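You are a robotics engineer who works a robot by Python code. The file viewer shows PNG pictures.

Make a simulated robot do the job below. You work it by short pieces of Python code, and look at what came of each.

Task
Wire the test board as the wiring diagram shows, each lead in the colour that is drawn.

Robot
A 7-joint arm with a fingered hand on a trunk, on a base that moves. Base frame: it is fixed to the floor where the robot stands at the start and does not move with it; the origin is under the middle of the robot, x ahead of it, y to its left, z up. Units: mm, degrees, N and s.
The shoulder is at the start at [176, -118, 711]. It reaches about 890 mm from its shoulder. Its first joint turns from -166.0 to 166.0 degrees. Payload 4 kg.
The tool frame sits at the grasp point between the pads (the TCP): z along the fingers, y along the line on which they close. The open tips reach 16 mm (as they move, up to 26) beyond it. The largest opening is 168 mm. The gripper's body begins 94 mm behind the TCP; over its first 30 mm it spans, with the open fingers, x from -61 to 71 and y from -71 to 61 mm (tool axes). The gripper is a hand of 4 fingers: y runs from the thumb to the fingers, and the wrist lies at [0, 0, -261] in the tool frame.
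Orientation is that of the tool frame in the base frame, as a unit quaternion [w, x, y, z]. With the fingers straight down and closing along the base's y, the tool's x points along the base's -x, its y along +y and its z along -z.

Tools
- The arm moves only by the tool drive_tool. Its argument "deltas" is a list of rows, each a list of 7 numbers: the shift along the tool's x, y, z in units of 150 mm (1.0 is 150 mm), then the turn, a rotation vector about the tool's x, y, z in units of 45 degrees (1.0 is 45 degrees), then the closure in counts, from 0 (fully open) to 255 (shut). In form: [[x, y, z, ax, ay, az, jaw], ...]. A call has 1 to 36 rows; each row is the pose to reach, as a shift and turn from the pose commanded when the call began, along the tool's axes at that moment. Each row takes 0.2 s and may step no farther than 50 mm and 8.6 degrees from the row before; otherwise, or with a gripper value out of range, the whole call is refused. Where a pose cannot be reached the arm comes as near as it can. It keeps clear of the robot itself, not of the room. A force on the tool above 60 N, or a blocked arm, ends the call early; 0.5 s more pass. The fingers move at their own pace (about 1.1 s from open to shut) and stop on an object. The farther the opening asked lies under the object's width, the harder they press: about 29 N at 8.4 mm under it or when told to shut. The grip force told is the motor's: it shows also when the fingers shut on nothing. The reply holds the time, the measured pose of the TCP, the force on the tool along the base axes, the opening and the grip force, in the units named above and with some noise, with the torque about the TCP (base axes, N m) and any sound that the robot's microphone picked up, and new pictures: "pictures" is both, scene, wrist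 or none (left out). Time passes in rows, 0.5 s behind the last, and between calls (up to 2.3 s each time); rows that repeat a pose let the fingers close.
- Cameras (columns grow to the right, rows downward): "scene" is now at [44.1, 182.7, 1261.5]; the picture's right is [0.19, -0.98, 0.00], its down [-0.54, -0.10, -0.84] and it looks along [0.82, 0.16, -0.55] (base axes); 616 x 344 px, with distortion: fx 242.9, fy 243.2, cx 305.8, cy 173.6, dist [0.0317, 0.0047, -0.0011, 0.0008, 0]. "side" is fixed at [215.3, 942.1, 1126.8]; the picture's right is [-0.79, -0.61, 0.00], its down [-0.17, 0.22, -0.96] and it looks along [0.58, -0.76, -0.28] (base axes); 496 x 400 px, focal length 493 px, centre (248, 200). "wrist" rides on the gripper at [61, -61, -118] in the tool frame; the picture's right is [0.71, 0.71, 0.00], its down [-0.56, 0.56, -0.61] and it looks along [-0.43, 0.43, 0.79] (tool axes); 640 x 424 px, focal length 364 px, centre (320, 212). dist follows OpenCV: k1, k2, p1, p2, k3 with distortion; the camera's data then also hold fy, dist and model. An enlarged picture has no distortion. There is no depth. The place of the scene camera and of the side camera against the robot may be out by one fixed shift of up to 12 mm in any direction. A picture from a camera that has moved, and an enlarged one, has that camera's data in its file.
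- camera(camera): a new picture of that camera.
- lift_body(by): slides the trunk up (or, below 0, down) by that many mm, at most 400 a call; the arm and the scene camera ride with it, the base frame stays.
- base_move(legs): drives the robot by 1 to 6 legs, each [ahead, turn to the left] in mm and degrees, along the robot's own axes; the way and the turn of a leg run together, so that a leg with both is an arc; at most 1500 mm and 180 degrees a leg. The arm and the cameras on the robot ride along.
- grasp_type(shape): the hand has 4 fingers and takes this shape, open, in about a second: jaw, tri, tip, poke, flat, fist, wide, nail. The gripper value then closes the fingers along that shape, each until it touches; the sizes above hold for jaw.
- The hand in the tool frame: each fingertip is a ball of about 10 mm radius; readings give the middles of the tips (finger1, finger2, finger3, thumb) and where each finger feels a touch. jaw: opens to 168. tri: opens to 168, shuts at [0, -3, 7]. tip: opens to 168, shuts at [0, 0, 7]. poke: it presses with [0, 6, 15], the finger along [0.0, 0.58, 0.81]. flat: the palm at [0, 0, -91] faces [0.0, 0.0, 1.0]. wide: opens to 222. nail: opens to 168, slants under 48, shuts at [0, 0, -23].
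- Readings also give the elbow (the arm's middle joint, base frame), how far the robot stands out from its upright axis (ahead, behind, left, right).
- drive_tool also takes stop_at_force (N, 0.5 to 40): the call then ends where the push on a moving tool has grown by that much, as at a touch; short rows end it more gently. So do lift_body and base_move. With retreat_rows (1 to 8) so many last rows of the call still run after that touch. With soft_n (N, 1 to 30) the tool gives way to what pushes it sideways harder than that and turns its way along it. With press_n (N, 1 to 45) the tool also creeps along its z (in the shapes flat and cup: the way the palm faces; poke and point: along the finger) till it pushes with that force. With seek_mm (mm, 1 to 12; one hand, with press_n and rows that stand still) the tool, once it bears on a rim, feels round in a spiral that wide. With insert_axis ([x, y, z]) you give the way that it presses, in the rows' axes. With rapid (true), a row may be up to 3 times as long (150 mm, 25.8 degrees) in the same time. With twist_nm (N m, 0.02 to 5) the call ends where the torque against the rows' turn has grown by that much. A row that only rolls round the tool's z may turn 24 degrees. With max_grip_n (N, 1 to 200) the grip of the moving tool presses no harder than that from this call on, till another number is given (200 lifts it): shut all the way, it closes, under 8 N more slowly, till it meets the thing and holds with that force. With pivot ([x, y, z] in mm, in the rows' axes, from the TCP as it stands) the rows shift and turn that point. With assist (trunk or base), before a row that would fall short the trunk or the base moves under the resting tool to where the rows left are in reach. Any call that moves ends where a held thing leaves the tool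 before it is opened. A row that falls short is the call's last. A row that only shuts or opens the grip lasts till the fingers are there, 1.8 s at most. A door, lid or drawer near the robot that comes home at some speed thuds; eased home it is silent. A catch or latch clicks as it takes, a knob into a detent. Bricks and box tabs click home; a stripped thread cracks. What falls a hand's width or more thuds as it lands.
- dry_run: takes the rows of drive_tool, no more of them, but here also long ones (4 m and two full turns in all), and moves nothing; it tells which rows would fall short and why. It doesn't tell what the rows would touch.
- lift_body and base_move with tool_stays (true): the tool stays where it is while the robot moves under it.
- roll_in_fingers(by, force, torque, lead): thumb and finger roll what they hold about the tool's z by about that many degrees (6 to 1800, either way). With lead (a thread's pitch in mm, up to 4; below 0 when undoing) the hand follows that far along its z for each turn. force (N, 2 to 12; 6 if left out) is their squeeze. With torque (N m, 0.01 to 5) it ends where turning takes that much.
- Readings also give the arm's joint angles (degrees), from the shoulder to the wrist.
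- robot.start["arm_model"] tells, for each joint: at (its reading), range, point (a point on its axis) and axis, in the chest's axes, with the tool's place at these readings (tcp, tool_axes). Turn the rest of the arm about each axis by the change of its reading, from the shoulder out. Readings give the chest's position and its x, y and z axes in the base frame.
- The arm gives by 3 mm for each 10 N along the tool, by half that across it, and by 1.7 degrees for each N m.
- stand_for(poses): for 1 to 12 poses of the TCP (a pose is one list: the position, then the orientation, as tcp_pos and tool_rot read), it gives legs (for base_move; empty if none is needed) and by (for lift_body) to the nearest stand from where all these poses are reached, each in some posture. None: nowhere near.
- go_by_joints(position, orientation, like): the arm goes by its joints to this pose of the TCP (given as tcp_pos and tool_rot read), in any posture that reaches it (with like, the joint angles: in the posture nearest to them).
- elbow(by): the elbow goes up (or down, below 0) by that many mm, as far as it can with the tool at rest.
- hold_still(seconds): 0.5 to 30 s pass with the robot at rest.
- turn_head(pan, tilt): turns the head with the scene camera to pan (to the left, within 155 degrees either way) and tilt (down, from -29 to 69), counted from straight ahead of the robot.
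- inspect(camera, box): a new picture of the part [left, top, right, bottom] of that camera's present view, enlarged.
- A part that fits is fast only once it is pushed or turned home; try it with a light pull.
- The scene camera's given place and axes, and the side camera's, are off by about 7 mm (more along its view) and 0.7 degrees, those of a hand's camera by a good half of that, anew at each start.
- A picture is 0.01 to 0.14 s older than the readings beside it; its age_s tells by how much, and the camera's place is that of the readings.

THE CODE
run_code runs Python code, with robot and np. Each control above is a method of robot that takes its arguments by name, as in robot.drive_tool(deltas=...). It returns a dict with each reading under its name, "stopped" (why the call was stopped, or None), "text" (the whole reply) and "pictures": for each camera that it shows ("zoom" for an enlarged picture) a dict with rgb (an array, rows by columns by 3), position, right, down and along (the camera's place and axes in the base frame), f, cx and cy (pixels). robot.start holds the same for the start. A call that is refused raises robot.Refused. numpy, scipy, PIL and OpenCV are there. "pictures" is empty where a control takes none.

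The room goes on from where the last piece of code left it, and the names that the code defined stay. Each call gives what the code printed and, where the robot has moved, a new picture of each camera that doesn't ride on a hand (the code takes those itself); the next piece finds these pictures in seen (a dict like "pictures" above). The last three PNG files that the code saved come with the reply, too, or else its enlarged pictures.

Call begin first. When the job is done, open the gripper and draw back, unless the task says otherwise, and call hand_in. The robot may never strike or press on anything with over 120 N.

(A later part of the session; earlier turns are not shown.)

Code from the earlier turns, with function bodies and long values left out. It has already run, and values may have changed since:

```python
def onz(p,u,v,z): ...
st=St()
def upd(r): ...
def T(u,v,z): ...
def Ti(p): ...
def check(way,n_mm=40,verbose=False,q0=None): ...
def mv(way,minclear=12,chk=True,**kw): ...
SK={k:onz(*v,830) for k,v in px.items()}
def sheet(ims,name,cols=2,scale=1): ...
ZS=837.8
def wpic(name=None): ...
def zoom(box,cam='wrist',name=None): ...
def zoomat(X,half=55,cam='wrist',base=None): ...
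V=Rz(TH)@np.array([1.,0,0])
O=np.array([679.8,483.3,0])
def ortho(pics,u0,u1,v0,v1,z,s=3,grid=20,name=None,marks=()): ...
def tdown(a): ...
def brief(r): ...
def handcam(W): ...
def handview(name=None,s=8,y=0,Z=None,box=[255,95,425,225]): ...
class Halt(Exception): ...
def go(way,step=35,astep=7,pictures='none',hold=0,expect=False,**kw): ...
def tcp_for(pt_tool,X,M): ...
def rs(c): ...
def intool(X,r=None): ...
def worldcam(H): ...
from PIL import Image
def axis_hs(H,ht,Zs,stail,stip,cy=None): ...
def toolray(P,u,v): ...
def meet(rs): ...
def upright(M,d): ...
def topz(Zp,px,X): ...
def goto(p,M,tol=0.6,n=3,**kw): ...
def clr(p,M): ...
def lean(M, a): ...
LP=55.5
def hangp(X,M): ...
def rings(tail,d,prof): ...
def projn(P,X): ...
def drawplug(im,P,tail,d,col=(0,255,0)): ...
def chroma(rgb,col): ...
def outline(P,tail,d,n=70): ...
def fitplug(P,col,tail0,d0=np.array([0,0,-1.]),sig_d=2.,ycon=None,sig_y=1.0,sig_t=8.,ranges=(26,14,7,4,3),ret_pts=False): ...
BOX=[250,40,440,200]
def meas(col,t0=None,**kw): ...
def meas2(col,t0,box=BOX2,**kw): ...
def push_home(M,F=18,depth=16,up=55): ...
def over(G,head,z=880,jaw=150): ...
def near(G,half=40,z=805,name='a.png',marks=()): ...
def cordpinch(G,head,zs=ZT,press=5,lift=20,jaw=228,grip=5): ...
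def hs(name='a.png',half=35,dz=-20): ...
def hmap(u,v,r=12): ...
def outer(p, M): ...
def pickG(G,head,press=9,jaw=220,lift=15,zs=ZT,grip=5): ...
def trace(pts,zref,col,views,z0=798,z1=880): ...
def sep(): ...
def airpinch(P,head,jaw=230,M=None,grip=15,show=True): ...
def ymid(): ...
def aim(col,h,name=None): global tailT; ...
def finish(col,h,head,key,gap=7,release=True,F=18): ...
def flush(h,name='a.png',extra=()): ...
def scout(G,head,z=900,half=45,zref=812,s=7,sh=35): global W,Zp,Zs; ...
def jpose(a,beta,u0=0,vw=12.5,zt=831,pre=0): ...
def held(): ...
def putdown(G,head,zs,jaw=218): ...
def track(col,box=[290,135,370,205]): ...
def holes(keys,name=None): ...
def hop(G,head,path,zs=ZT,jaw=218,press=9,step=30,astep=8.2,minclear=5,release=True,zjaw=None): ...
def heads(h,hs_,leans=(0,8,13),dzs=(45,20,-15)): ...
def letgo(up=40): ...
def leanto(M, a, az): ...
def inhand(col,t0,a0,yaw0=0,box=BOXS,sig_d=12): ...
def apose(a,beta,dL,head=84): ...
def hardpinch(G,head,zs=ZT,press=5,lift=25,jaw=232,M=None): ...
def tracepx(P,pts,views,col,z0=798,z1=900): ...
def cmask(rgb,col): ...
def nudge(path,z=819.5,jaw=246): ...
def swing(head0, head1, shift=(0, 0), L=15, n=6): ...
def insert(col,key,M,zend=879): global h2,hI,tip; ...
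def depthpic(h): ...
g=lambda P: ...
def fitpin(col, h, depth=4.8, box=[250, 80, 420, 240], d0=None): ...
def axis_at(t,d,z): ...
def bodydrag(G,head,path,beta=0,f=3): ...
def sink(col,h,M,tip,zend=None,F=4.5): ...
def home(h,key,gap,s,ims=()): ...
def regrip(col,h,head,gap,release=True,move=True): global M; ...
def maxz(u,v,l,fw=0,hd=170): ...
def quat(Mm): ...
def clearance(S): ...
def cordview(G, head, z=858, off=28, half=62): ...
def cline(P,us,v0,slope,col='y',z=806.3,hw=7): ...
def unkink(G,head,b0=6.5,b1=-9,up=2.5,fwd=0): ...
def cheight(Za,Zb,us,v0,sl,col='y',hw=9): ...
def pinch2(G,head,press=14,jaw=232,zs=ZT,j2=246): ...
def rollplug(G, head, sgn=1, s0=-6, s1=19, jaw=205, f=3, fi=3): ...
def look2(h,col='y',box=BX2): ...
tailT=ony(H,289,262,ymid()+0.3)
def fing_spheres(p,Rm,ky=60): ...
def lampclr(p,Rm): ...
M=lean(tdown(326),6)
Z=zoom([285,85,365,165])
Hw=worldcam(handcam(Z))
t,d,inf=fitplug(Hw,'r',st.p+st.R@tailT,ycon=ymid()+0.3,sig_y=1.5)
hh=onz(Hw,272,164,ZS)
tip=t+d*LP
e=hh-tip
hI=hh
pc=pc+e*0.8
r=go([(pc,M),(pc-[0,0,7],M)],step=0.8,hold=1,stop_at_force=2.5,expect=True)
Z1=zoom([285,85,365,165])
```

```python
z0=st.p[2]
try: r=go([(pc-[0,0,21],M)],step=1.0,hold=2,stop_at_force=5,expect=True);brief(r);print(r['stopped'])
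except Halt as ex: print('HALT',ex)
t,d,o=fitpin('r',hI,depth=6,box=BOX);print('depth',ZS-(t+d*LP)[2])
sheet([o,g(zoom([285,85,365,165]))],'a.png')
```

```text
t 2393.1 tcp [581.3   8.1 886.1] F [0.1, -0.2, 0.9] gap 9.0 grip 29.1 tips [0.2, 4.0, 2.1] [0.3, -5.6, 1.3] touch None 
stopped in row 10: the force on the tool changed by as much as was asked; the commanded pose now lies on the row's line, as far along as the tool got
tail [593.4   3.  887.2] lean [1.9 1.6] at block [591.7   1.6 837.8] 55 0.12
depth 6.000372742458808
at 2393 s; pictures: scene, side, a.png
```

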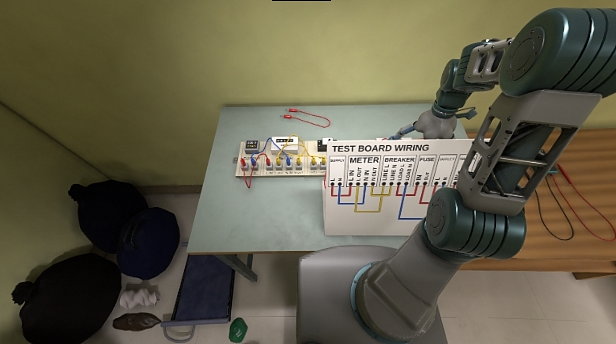

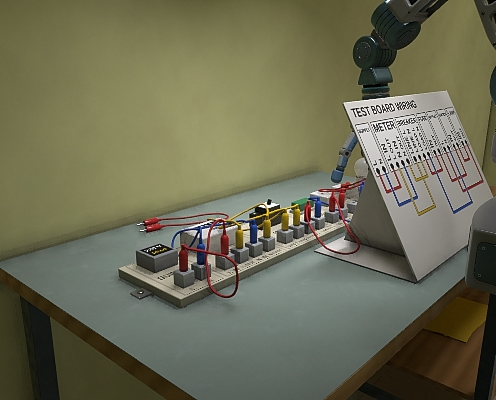

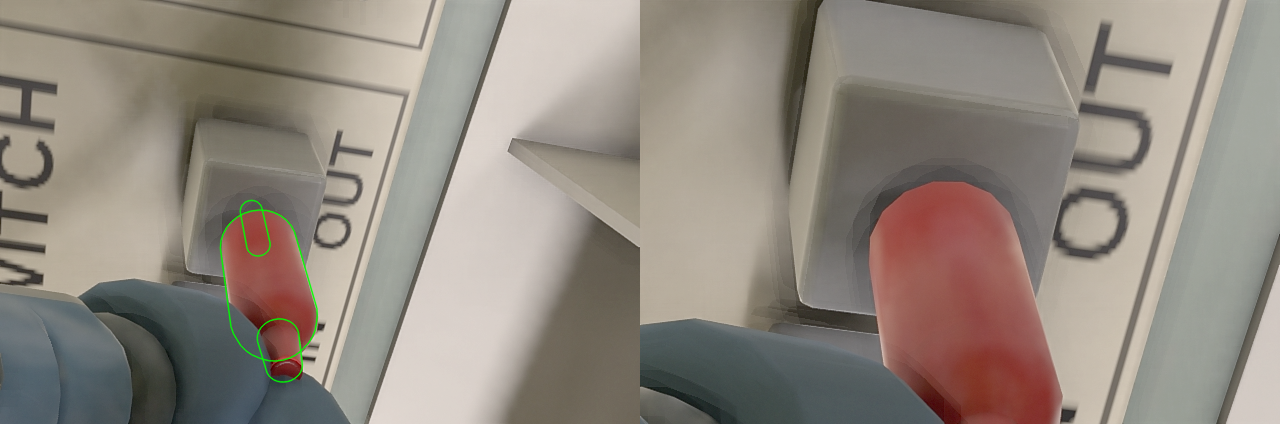

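```python
hI=T(591.4,1.2,ZS)
ims,s=regrip('r',hI,328,6.5)
sheet(ims+[wpic()],'a.png')
```

```text
outer [[61, 52, 43], [20, 11, 5]]
tail [591.2   0.3 883.7] lean [ 0.6 -1. ] at block [590.7   1.1 837.8] 66 0.13
  err [-0.2  0.4]
t 2398.1 tcp [592.3   0.8 869.4] F [-0.31, -0.06, 0.15] gap 7.8 grip 5.3 tips [0.3, 13.9, 7.1] [0.1, -12.5, 7.3] touch [None, [-1.5, 7.3, 6.9], None, [1.4, -5.2, 7.2]] 
contact [0.  0.9 6.6] tips [0.2 0.7 7.2] rel [-0.2  0.2 -0.6] grip 5.5 F [-0.56, 0.55, -0.21]
at 2399 s; pictures: scene, side, a.png
```

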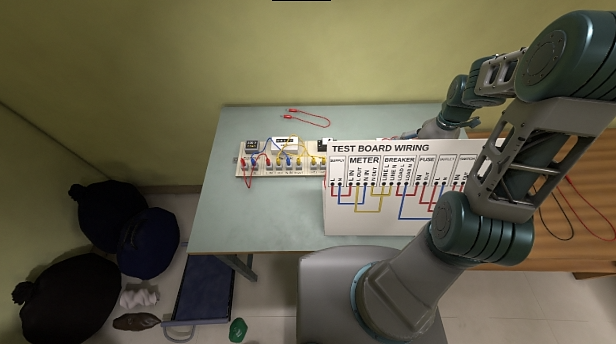

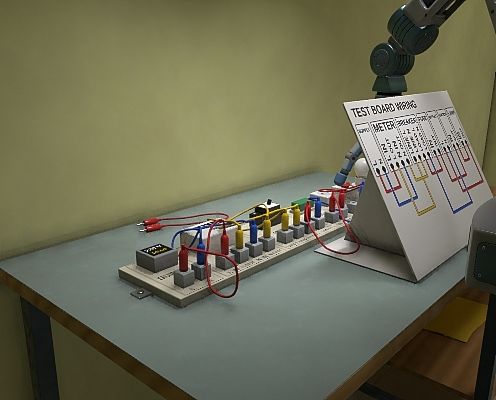

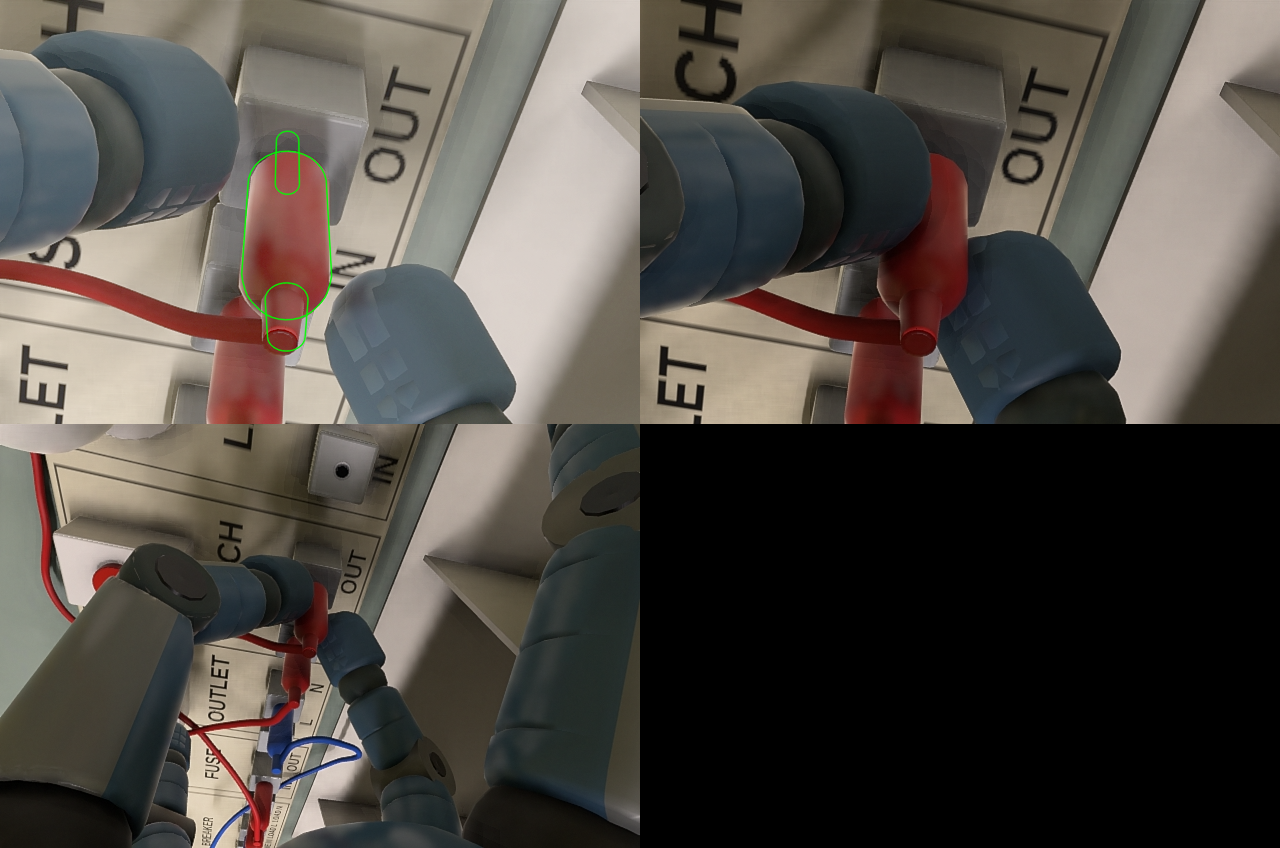

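```python
home(hI,'WO',6.5,s,ims[:0])
```

```text
offset [-0.4  1.1  0. ]
contact [-0.2  1.2  6.2] tips [0.2 0.7 5.7] rel [-0.4  0.5  0.5] grip 26.3 F [-0.3, 0.2, -0.24]
t 2406.1 tcp [591.7   1.6 861.2] F [-2.3, 1.3, 4.5] gap 9.0 grip 26.3 tips [-0.4, 12.4, 5.3] [0.1, -11.1, 5.9] touch [None, [0.1, 6.6, 6.3], None, [0.5, -5.1, 5.0]] 
went 8.6 stopped
clearance now (17, 'palm-card')
at 2410 s; pictures: scene, side, a.png
```

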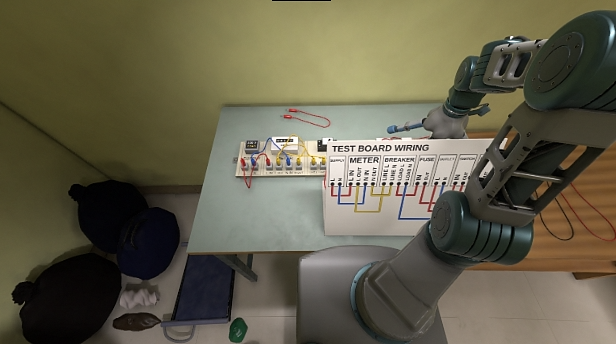

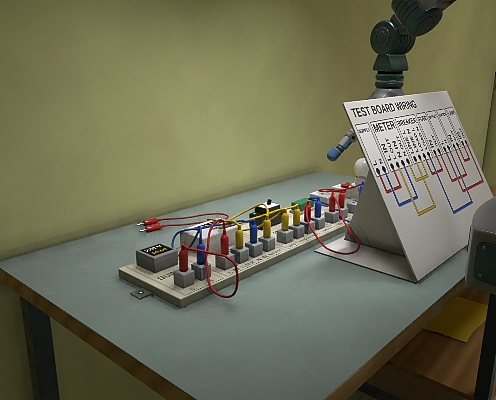

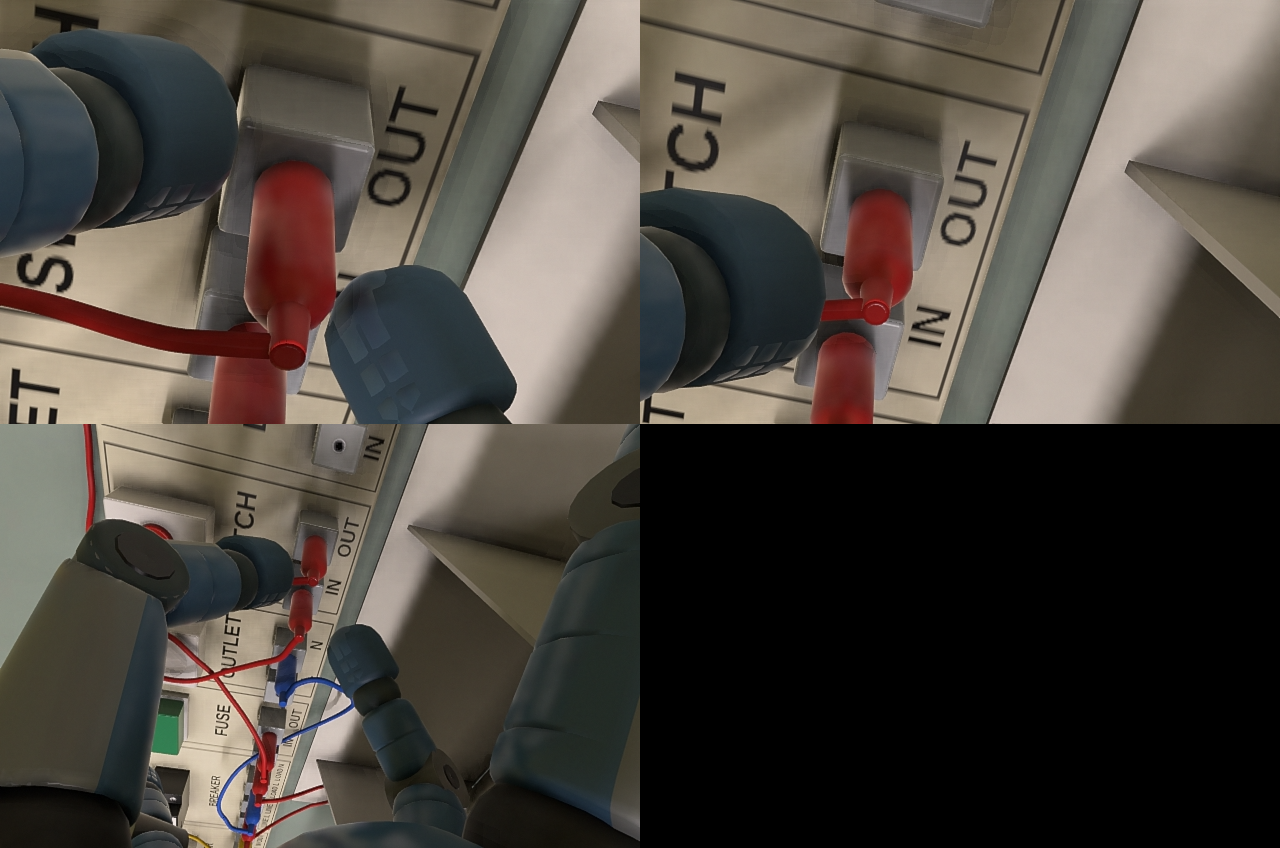

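```python
way=[(T(592,45,960),tdown(325)),(T(640,140,985),tdown(300)),(T(690,165,975),tdown(200),140)];print(check(way))
r=mv(way,hold=3,minclear=10);brief(r)
W=wpic();ortho([W],540,830,80,300,803,s=3.5,grid=20,name='a.png');sheet([W],'b.png',cols=1)
```

```text
{'clear': (39, 'pinch-card'), 'err': np.float64(0.0), 'lim': 12, 'q': [28.0, -1.0, 42.0, 61.0, 0.0, 77.0, -47.0]}
t 2415.3 tcp [690.3 165.9 974.7] F [-0.14, -0.12, -0.23] gap 75.7 grip 0.1 tips [0.3, 46.6, 5.6] [0.2, -46.8, 7.4] touch None
at 2415 s; pictures: scene, side, a.png, b.png
```

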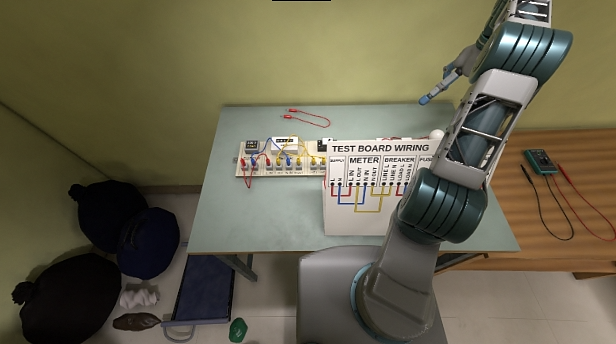

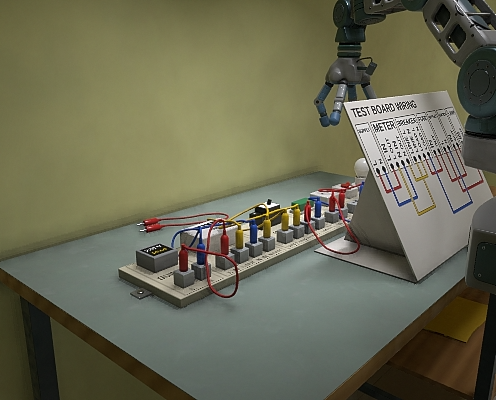

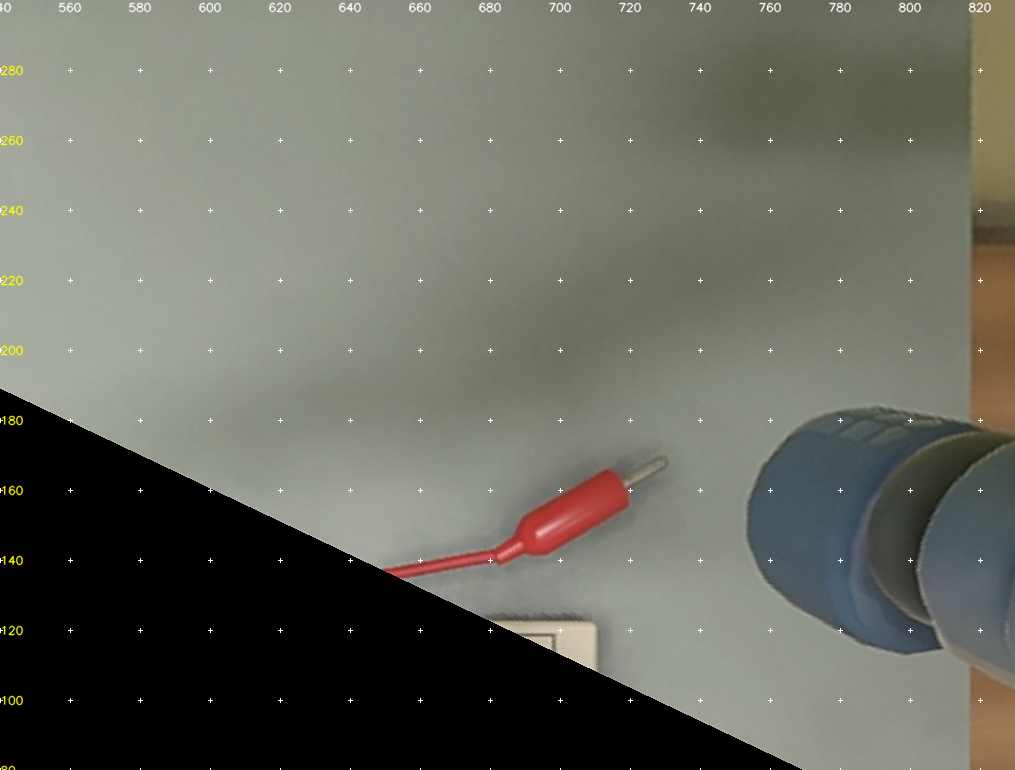

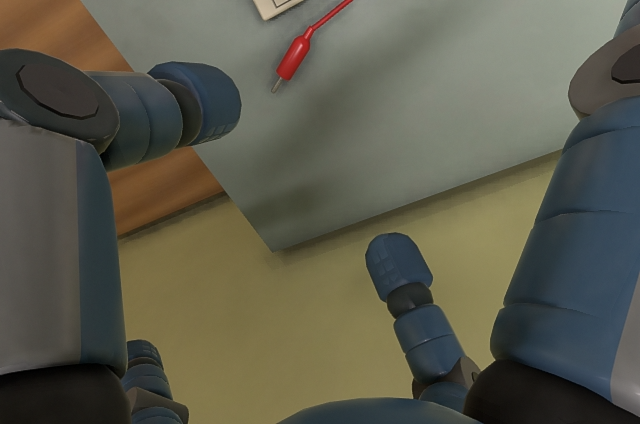

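```python
r=mv([(T(660,135,965),tdown(185),140)],hold=3,minclear=10)
W=wpic();ortho([W],520,780,40,240,806,s=4,grid=20,name='a.png');sheet([np.array(Image.open('a.png')),W],'a.png')
Mb=tdown(186);print(lampclr(tcp_for([0,0,7],T(704,153,822),Mb),Mb))
```

```text
(8, 'pinch')
at 2417 s; pictures: scene, side
```

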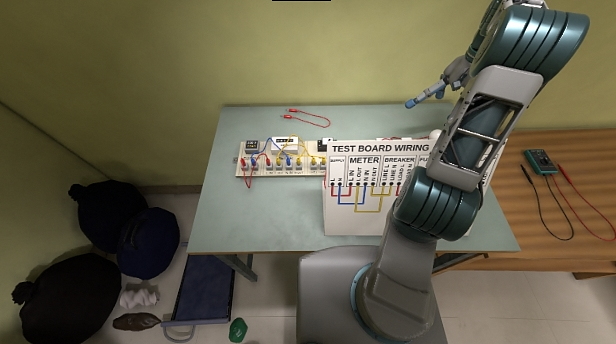

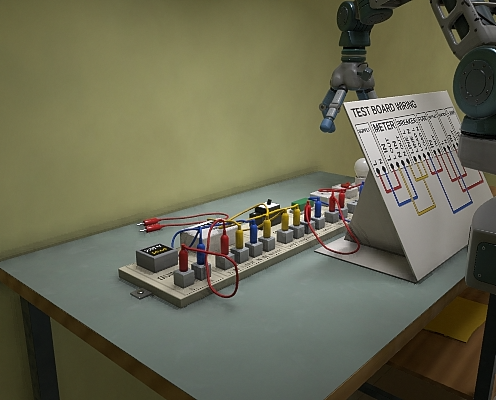

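```python
r=mv([(T(660,105,985),tdown(160),140)],hold=3,minclear=10)
W=wpic();ortho([W],520,780,40,240,806,s=3,grid=20,name='a.png');sheet([np.array(Image.open('a.png')),W],'c.png')
```

```text
at 2418 s; pictures: scene, side, a.png, c.png
```

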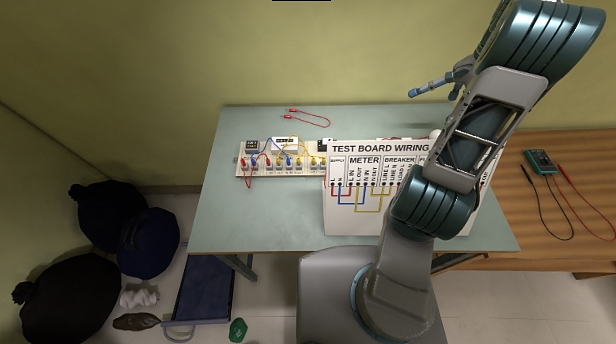

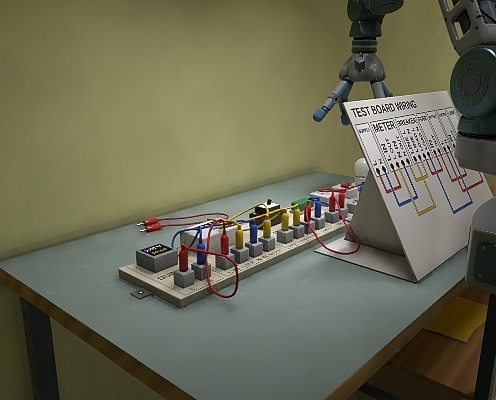

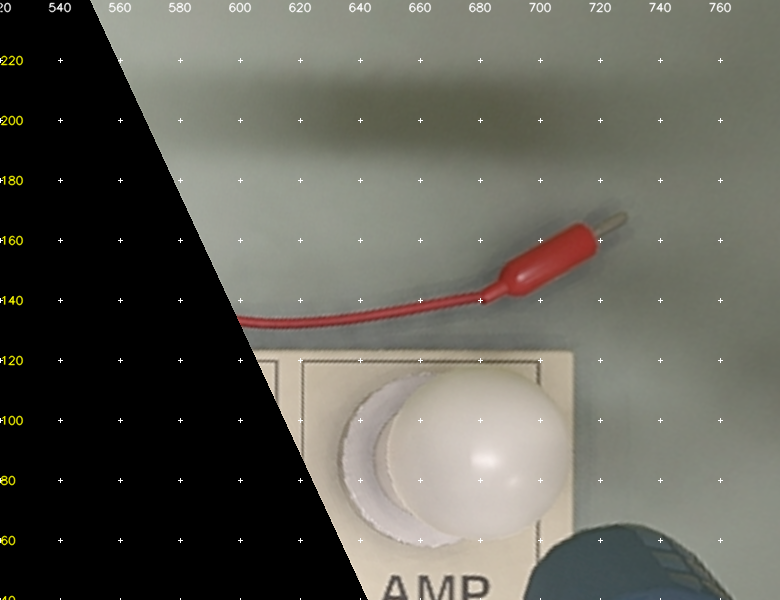

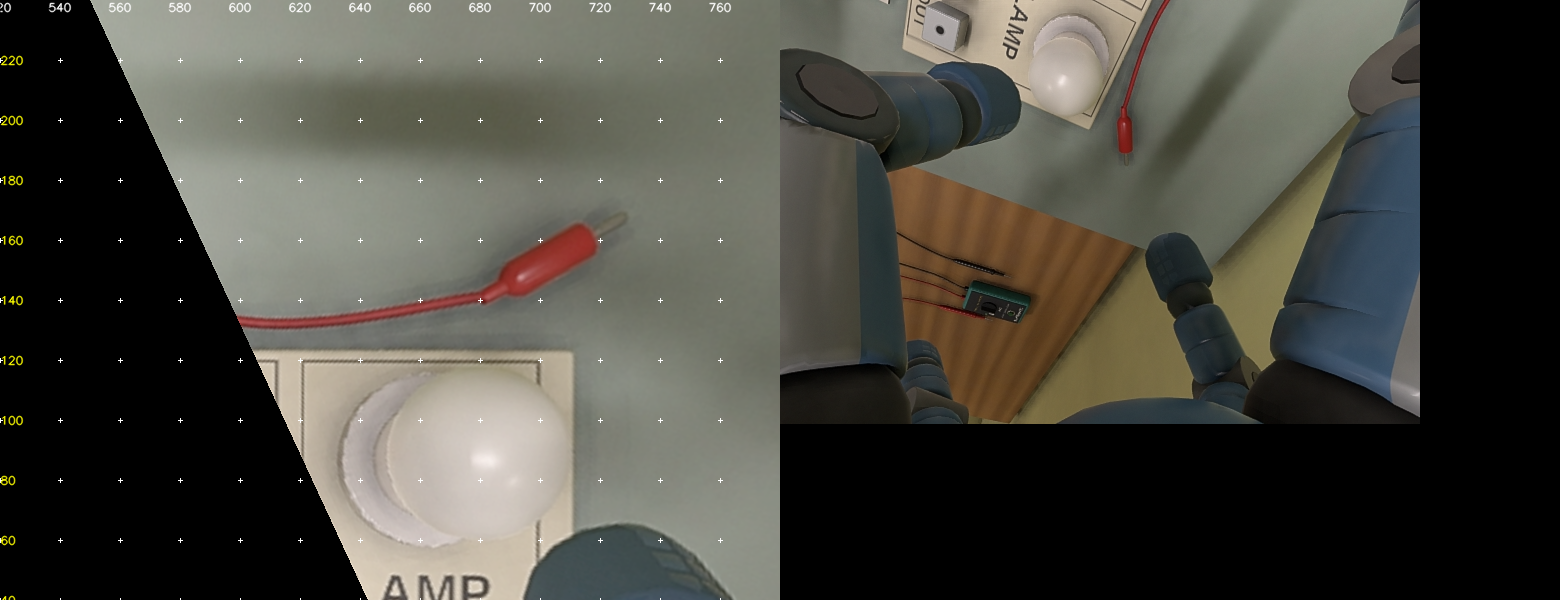

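```python
Mb=tdown(191);print([lampclr(tcp_for([0,0,7],T(705,154,z),Mb),Mb) for z in (822,850,880)])
mv([(T(705,160,950),Mb,246)],hold=1)
try: bodydrag((705,154),191,[(698,178,193),(686,203,196)])
except Halt as ex: print('HALT',ex)
letgo(50)
mv([(T(655,172,890),tdown(230),150)],hold=3,minclear=8)
Wb=wpic();Zb=zoomat(T(655,187,806),70,base=Wb)
ortho([Wb,Zb],590,730,130,240,806.3,s=5,grid=10,name='a.png');sheet([np.array(Image.open('a.png')),Wb],'d.png')
```

```text
[(14, 'pinch'), (20, 'knuckle'), (28, 'pinchlow')]
27 27 | 27 27 | 27 27 | t 2424.9 tcp [704.2 152.6 821.3] F [-0.3, 0.1, 1.1] gap 5.8 grip 0.1 tips [-0.2, 12.1, 5.4] [0.2, -11.3, 6.9] touch [None, [-2.1, 5.6, 12.1], None, [2.2, -7.2, 12.4]] 
t 2427.8 tcp [685.6 202.8 820.8] F [-0.8, -0.5, 1.7] gap 8.8 grip 5.2 tips [0.6, 9.9, 4.9] [-0.1, -11.0, 4.8] touch [None, [-0.3, 4.0, 9.3], None, [0.2, -5.4, 9.9]] 
t 2428.8 tcp [685.  202.7 834.4] F [0.0, -0.4, 0.2] gap 6.3 grip 0.1 tips [0.8, 11.9, 5.8] [0.1, -13.1, 7.1] touch None 
HALT stopped in row 3: the held thing left the tool; the commanded pose is now the measured one
at 2433 s; pictures: scene, side, a.png, d.png
```

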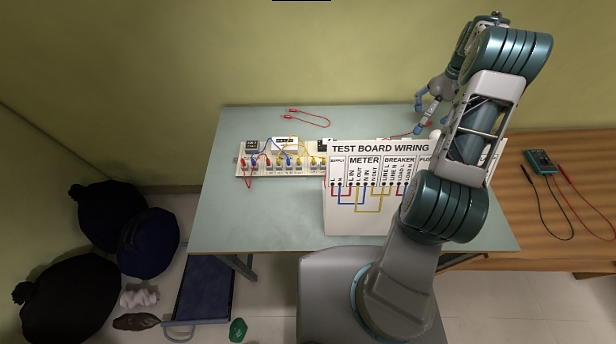

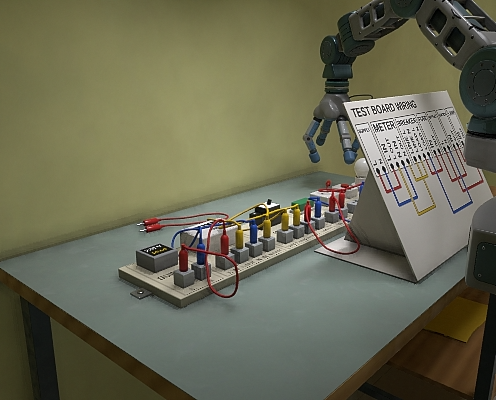

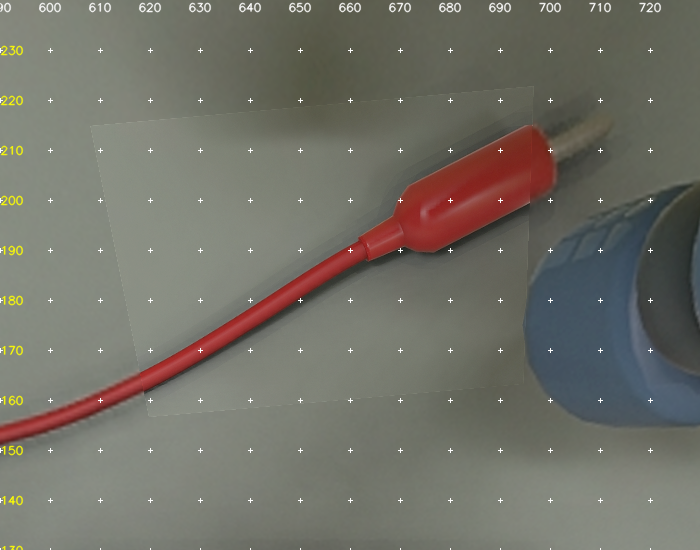

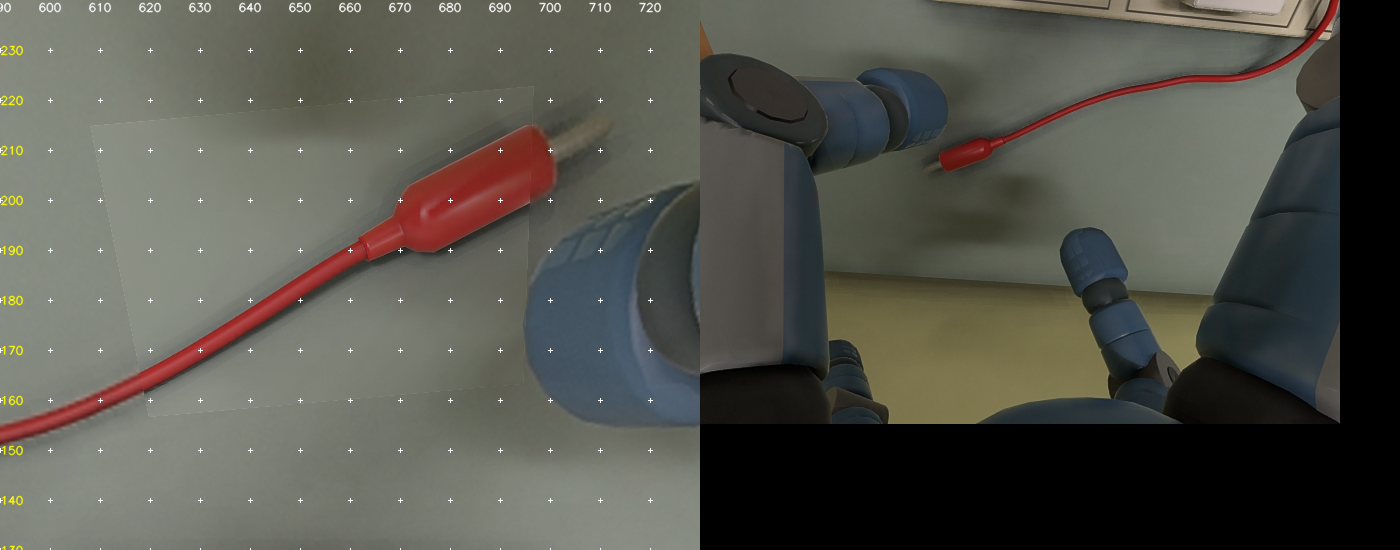

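```python
way=[(T(655,165,960),tdown(215),200),(T(655,165,960),tdown(130))];print(check(way));mv(way)
way=[(T(655,165,960),tdown(45)),(T(652,188,866),tdown(25),150)];print(check(way));mv(way,hold=3,minclear=8);print(st.r['joint angles'])
Wa=wpic();Za=zoomat(T(650,184,806),70,base=Wa)
cheight(Za,Zb,np.array([630,636,642,646,650,654,658,660,665,667]),190-0.58*262,0.58,'r',hw=7)
ortho([Wa,Za],590,730,130,240,806.3,s=5,grid=10,name='a.png')
for hd in (16,20,25): M_=tdown(hd);print(hd,outer(T(654,185,818),M_),lampclr(T(654,185,813),M_),clr(T(654,185,815),M_))
```

```text
{'clear': (62, 'outer-wall'), 'err': np.float64(0.0), 'lim': 44, 'q': [17.0, 10.0, 39.0, 69.0, 0.0, 71.0, 22.0]}
{'clear': (28, 'cam-wall'), 'err': np.float64(0.0), 'lim': 42, 'q': [6.0, 24.0, 54.0, 63.0, 0.0, 63.0, 125.0]}
[5.7, 23.4, 54.0, 62.7, 0.4, 63.4, 125.0]
630 172.6 170.0 h 3.6 v 171.5
636 175.8 173.6 h 4.2 v 174.9
642 178.9 177.4 h 5.0 v 178.2
646 181.0 180.0 h 5.5 v 180.6
650 183.1 182.6 h 6.1 v 182.9
654 185.3 185.1 h 6.5 v 185.2
658 187.4 187.6 h 6.8 v 187.5
660 188.5 188.7 h 6.9 v 188.6
665 191.2 191.4 h 7.0 v 191.3
667 192.3 192.5 h 6.9 v 192.3
16 [[20, 11, 2], [20, 11, 2]] (6, 'pinch') (38, 'cam-wall')
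20 [[20, 11, 2], [20, 11, 2]] (8, 'pinch') (35, 'cam-wall')
25 [[20, 11, 2], [20, 11, 2]] (11, 'pinch') (31, 'cam-wall')
at 2441 s; pictures: scene, side, a.png
```

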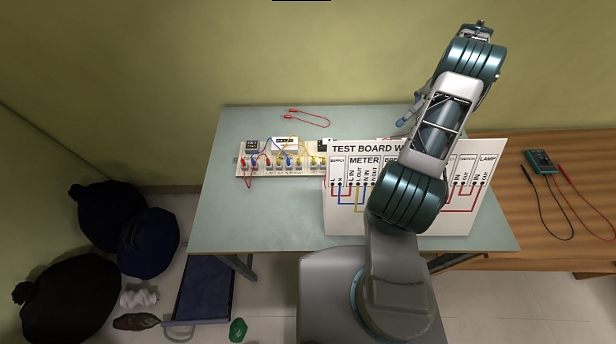

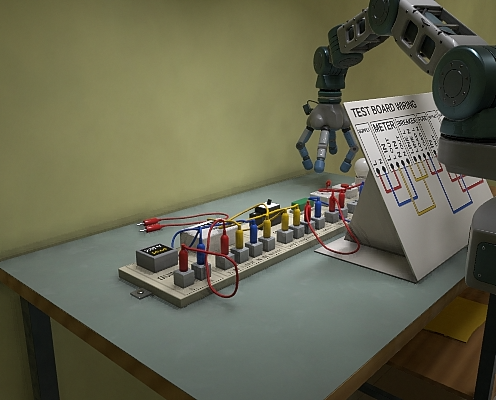

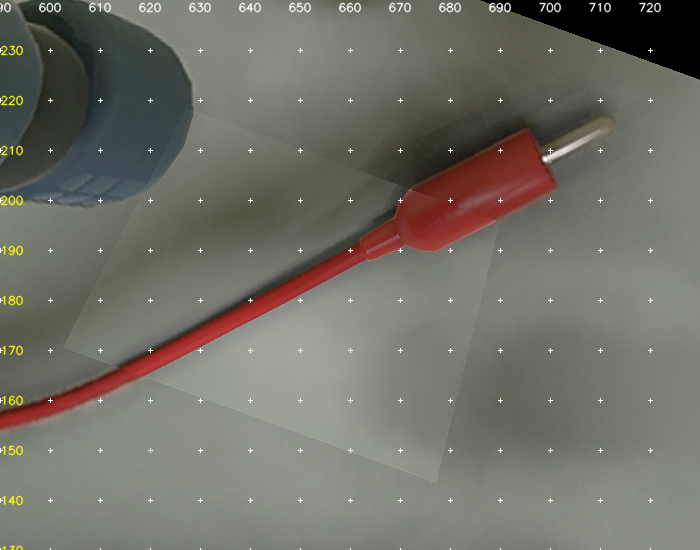

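```python
tailT=np.array([11.5,0,5.])
def fclr(p,M_):
    return clearance([(X,r_,{'outersq':'outer','outerhalf':'outer','pinchlow':'pinch','knuckle':'pinch'}.get(n,n)) for X,r_,n in fing_spheres(p,M_)])
for k in('LI','LO','OL'):
    print(k)
    for hd in (15,22,30,38,46):
        M_=tdown(hd);ps=[tcp_for([0,0.5,6],np.r_[SK[k][:2],z],M_) for z in (869,856)]
        print('  ',hd,min(lampclr(p,M_) for p in ps),min(fclr(p,M_) for p in ps),outer(ps[1],M_),'hang',[min(fclr(hangp(SK[k]+[0,0,dz],lean(M_,l)),lean(M_,l)) for dz in (50,18,-12)) for l in (0,6)],check([(ps[0]+[0,0,40],M_)])['q'][6])
```

```text
LI
   15 (11, 'knuckle') (27, 'palm-card') [[64, 55, 46], [52, 43, 34]] hang [(7, 'pinch-card'), (18, 'pinch-card')] 118.0
   22 (17, 'knuckle') (27, 'palm-card') [[64, 55, 46], [62, 51, 35]] hang [(7, 'pinch-card'), (18, 'pinch-card')] 112.0
   30 (24, 'knuckle') (27, 'palm-card') [[64, 55, 46], [62, 52, 44]] hang [(8, 'pinch-card'), (20, 'pinch-card')] 104.0
   38 (25, 'outersq') (27, 'palm-card') [[64, 55, 46], [62, 52, 44]] hang [(10, 'palm-card'), (18, 'outer-card')] 96.0
   46 (13, 'outersq') (17, 'outer-fin') [[64, 55, 35], [62, 52, 44]] hang [(6, 'outer-card'), (8, 'outer-card')] 89.0
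LO
   15 (-2, 'knuckle') (27, 'palm-card') [[64, 55, 46], [52, 43, 34]] hang [(7, 'pinch-card'), (18, 'pinch-card')] 116.0
   22 (1, 'knuckle') (27, 'palm-card') [[64, 55, 46], [62, 51, 35]] hang [(7, 'pinch-card'), (18, 'pinch-card')] 109.0
   30 (5, 'knuckle') (15, 'outer-fin') [[64, 55, 46], [62, 52, 44]] hang [(8, 'pinch-card'), (20, 'pinch-card')] 101.0
   38 (11, 'knuckle') (1, 'outer-fin') [[64, 55, 46], [62, 52, 44]] hang [(6, 'outer-fin'), (7, 'outer-fin')] 94.0
   46 (18, 'knuckle') (-11, 'outer-fin') [[64, 55, 46], [62, 52, 44]] hang [(-8, 'outer-fin'), (-6, 'outer-fin')] 86.0
OL
   15 (48, 'outer') (27, 'palm-card') [[52, 43, 34], [52, 43, 34]] hang [(7, 'pinch-card'), (18, 'pinch-card')] 136.0
   22 (44, 'outer') (17, 'outer-fin') [[52, 43, 34], [62, 51, 35]] hang [(7, 'pinch-card'), (18, 'pinch-card')] 129.0
   30 (45, 'outer') (8, 'outer-fin') [[14, 5, 2], [62, 52, 44]] hang [(1, 'outer-fin'), (4, 'outer-fin')] 122.0
   38 (52, 'outer') (13, 'outer-fin') [[14, 5, -3], [62, 52, 44]] hang [(4, 'outer-fin'), (4, 'outer-fin')] 114.0
   46 (64, 'outer') (25, 'outer-fin') [[14, 6, 34], [62, 52, 44]] hang [(6, 'outer-card'), (8, 'outer-card')] 106.0
at 2441 s; pictures: none, as the robot has not moved
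```

```python
mv([(T(653.3,186,866),tdown(18),232)],hold=2,minclear=8)
Z0=hardpinch((653.3,184.6),18,press=8,lift=11);Z1=zoom([235,75,465,255])
print(st.r['finger_gap'],st.r['fingertips'])
sheet([g(Z0),g(Z1),wpic()],'a.png')
```

```text
outer [[20, 11, 2], [20, 11, 2]]
t 2447.4 tcp [653.6 184.9 817.2] F [-0.3, 0.6, 0.9] gap 16.3 grip 0.1 tips [-0.1, 16.4, 6.7] [0.2, -16.7, 5.9] touch [None, [-0.6, 17.6, 17.3], None, None] 
t 2450.2 tcp [652.2 185.4 813.8] F [-0.31, 0.58, 7.63] gap 12.9 grip 23.6 tips [0.5, 5.5, 2.0] [0.0, -7.1, 1.7] touch None 
t 2451.1 tcp [652.2 185.5 813.8] F [0.13, 0.58, 7.73] gap 12.6 grip 29.3 tips [-0.1, 6.2, 0.3] [0.0, -7.1, 1.7] touch [[99.3, -0.2, 13.3], None, [-99.1, -0.1, 12.9], None] 
t 2451.8 tcp [653.6 185.2 820.3] F [0.6, 0.0, 0.1] gap 12.6 grip 29.1 tips [-0.6, 5.8, 0.6] [0.0, -7.1, 1.7] touch None 
sep 12.9
12.6 [[97.5, 0.1, 5.5], [-0.6, 5.8, 0.6], [-98.5, 0.7, 5.6], [0.0, -7.1, 1.7]]
at 2452 s; pictures: scene, side, a.png
```

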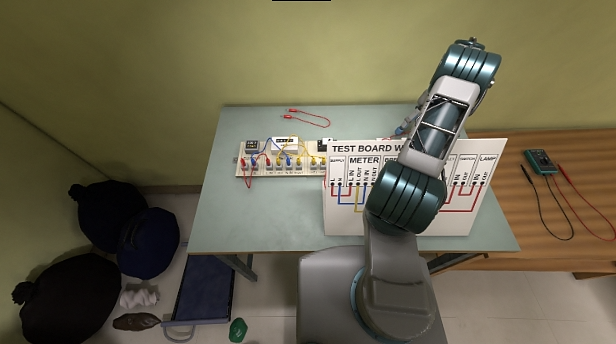

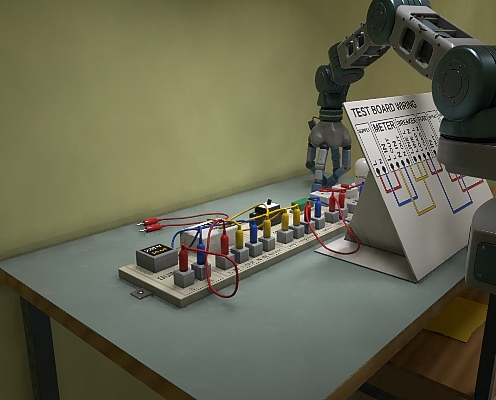

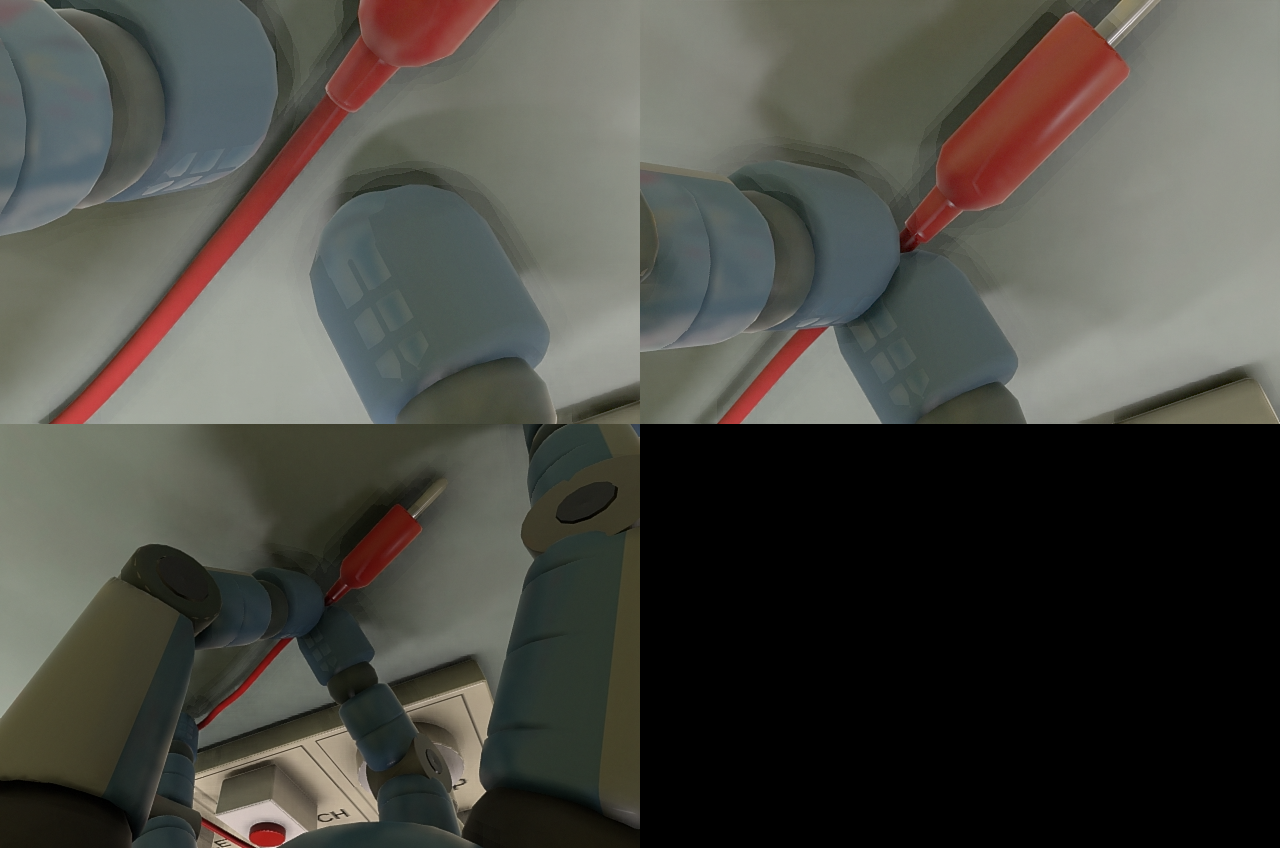

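```python
def swing2(head0,head1,shift=(0,0),L=13,n=6,z=None):
    t=Ti(st.p);z=z or t[2];J=t[:2]+L*np.array([np.cos(np.radians(head0)),np.sin(np.radians(head0))]);way=[]
    for s in np.linspace(0,1,n+1)[1:]:
        a=head0+(head1-head0)*s;q=J+np.array(shift)*s-L*np.array([np.cos(np.radians(a)),np.sin(np.radians(a))]);way.append((T(q[0],q[1],z),tdown(a)))
    print(check(way),min(lampclr(*w) for w in way))
    r=go(way,step=8,astep=8,hold=1,stop_at_force=3.5,expect=True);brief(r);print(r['stopped']);return way[-1][1]
r=go([(np.r_[st.p[:2],824],None)],step=2,hold=1)
M=swing2(18,-14,shift=(-3,8),z=824);Z1=zoom([235,75,465,255])
r=go([(st.p+[0,0,25]+V*3,None)],step=5,hold=1);brief(r);Z2=zoom([235,75,465,255])
r=go([(st.p+[0,0,33],None)],step=5,hold=3);brief(r);H,im=handview()
sheet([g(Z1),g(Z2),im,wpic()],'a.png')
```

```text
{'clear': (39, 'cam-wall'), 'err': np.float64(0.0), 'lim': 7, 'q': [4.0, 25.0, 62.0, 57.0, -0.0, 61.0, 165.0]} (5, 'pinch')
t 2457.8 tcp [650.1 199.1 824.2] F [0.0, 0.7, -0.6] gap 12.6 grip 28.8 tips [-0.6, 5.8, 0.6] [0.0, -7.1, 1.7] touch None 
None
t 2459.4 tcp [649.5 202.6 848.7] F [0.1, 0.2, -0.1] gap 12.6 grip 29.7 tips [-0.6, 5.8, 0.6] [0.0, -7.1, 1.7] touch None 
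t 2461.5 tcp [650.5 203.1 882.1] F [0.17, 0.03, -0.28] gap 12.6 grip 28.9 tips [-0.6, 5.8, 0.6] [0.0, -7.1, 1.7] touch None
at 2462 s; pictures: scene, side, a.png
```

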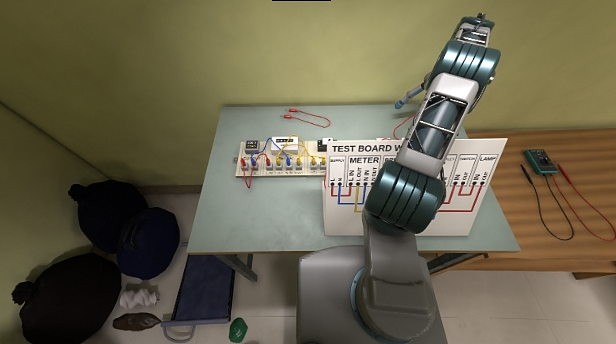

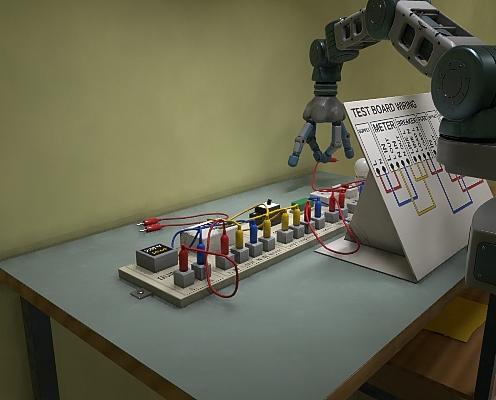

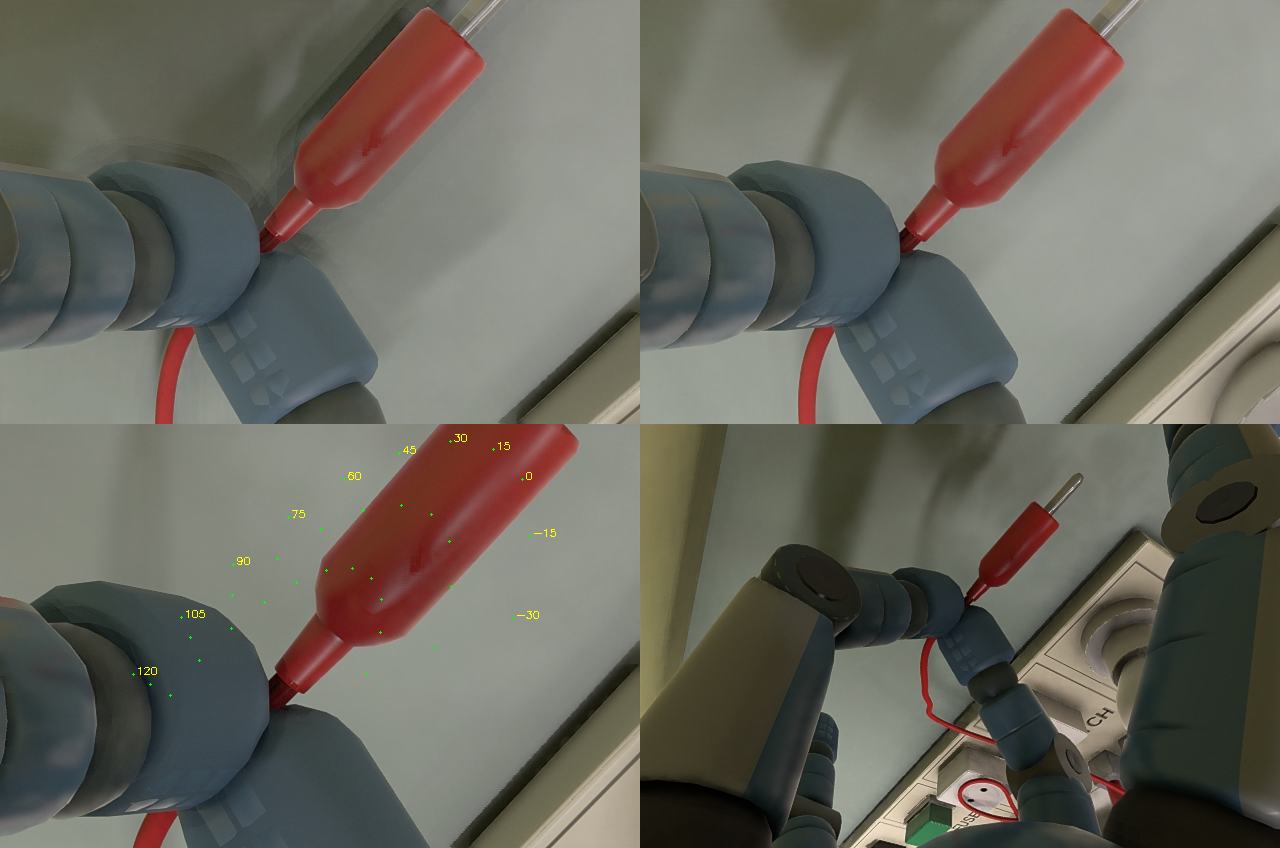

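```python
r=go([(T(650,200,830),M)],step=8,hold=1)
r=go([(T(650,200,816),M)],step=2,hold=1,stop_at_force=3,expect=True);brief(r);Z0=zoom([235,75,465,255])
M=swing2(-14,16,shift=(0,2),z=max(816.5,st.p[2]));Z1=zoom([235,75,465,255])
r=go([(st.p+[0,0,25],None)],step=5,hold=1);brief(r);Z2=zoom([235,75,465,255])
sheet([g(Z0),g(Z1),g(Z2),wpic()],'a.png')
```

```text
t 2465.6 tcp [651.8 198.2 814.9] F [-0.1, 0.1, -0.8] gap 12.6 grip 29.0 tips [-0.6, 5.8, 0.6] [0.0, -7.1, 1.7] touch None 
{'clear': (30, 'cam-wall'), 'err': np.float64(0.0), 'lim': 13, 'q': [6.0, 23.0, 60.0, 61.0, -0.0, 59.0, 135.0]} (12, 'pinch')
t 2467.2 tcp [650.3 194.5 817.2] F [-0.5, 0.2, -0.2] gap 12.6 grip 28.9 tips [-0.6, 5.8, 0.6] [0.0, -7.1, 1.7] touch None 
None
t 2468.7 tcp [649.2 194.4 841.4] F [0.2, 0.0, 0.4] gap 12.6 grip 28.7 tips [-0.6, 5.8, 0.6] [0.0, -7.1, 1.7] touch None
at 2469 s; pictures: scene, side, a.png
```

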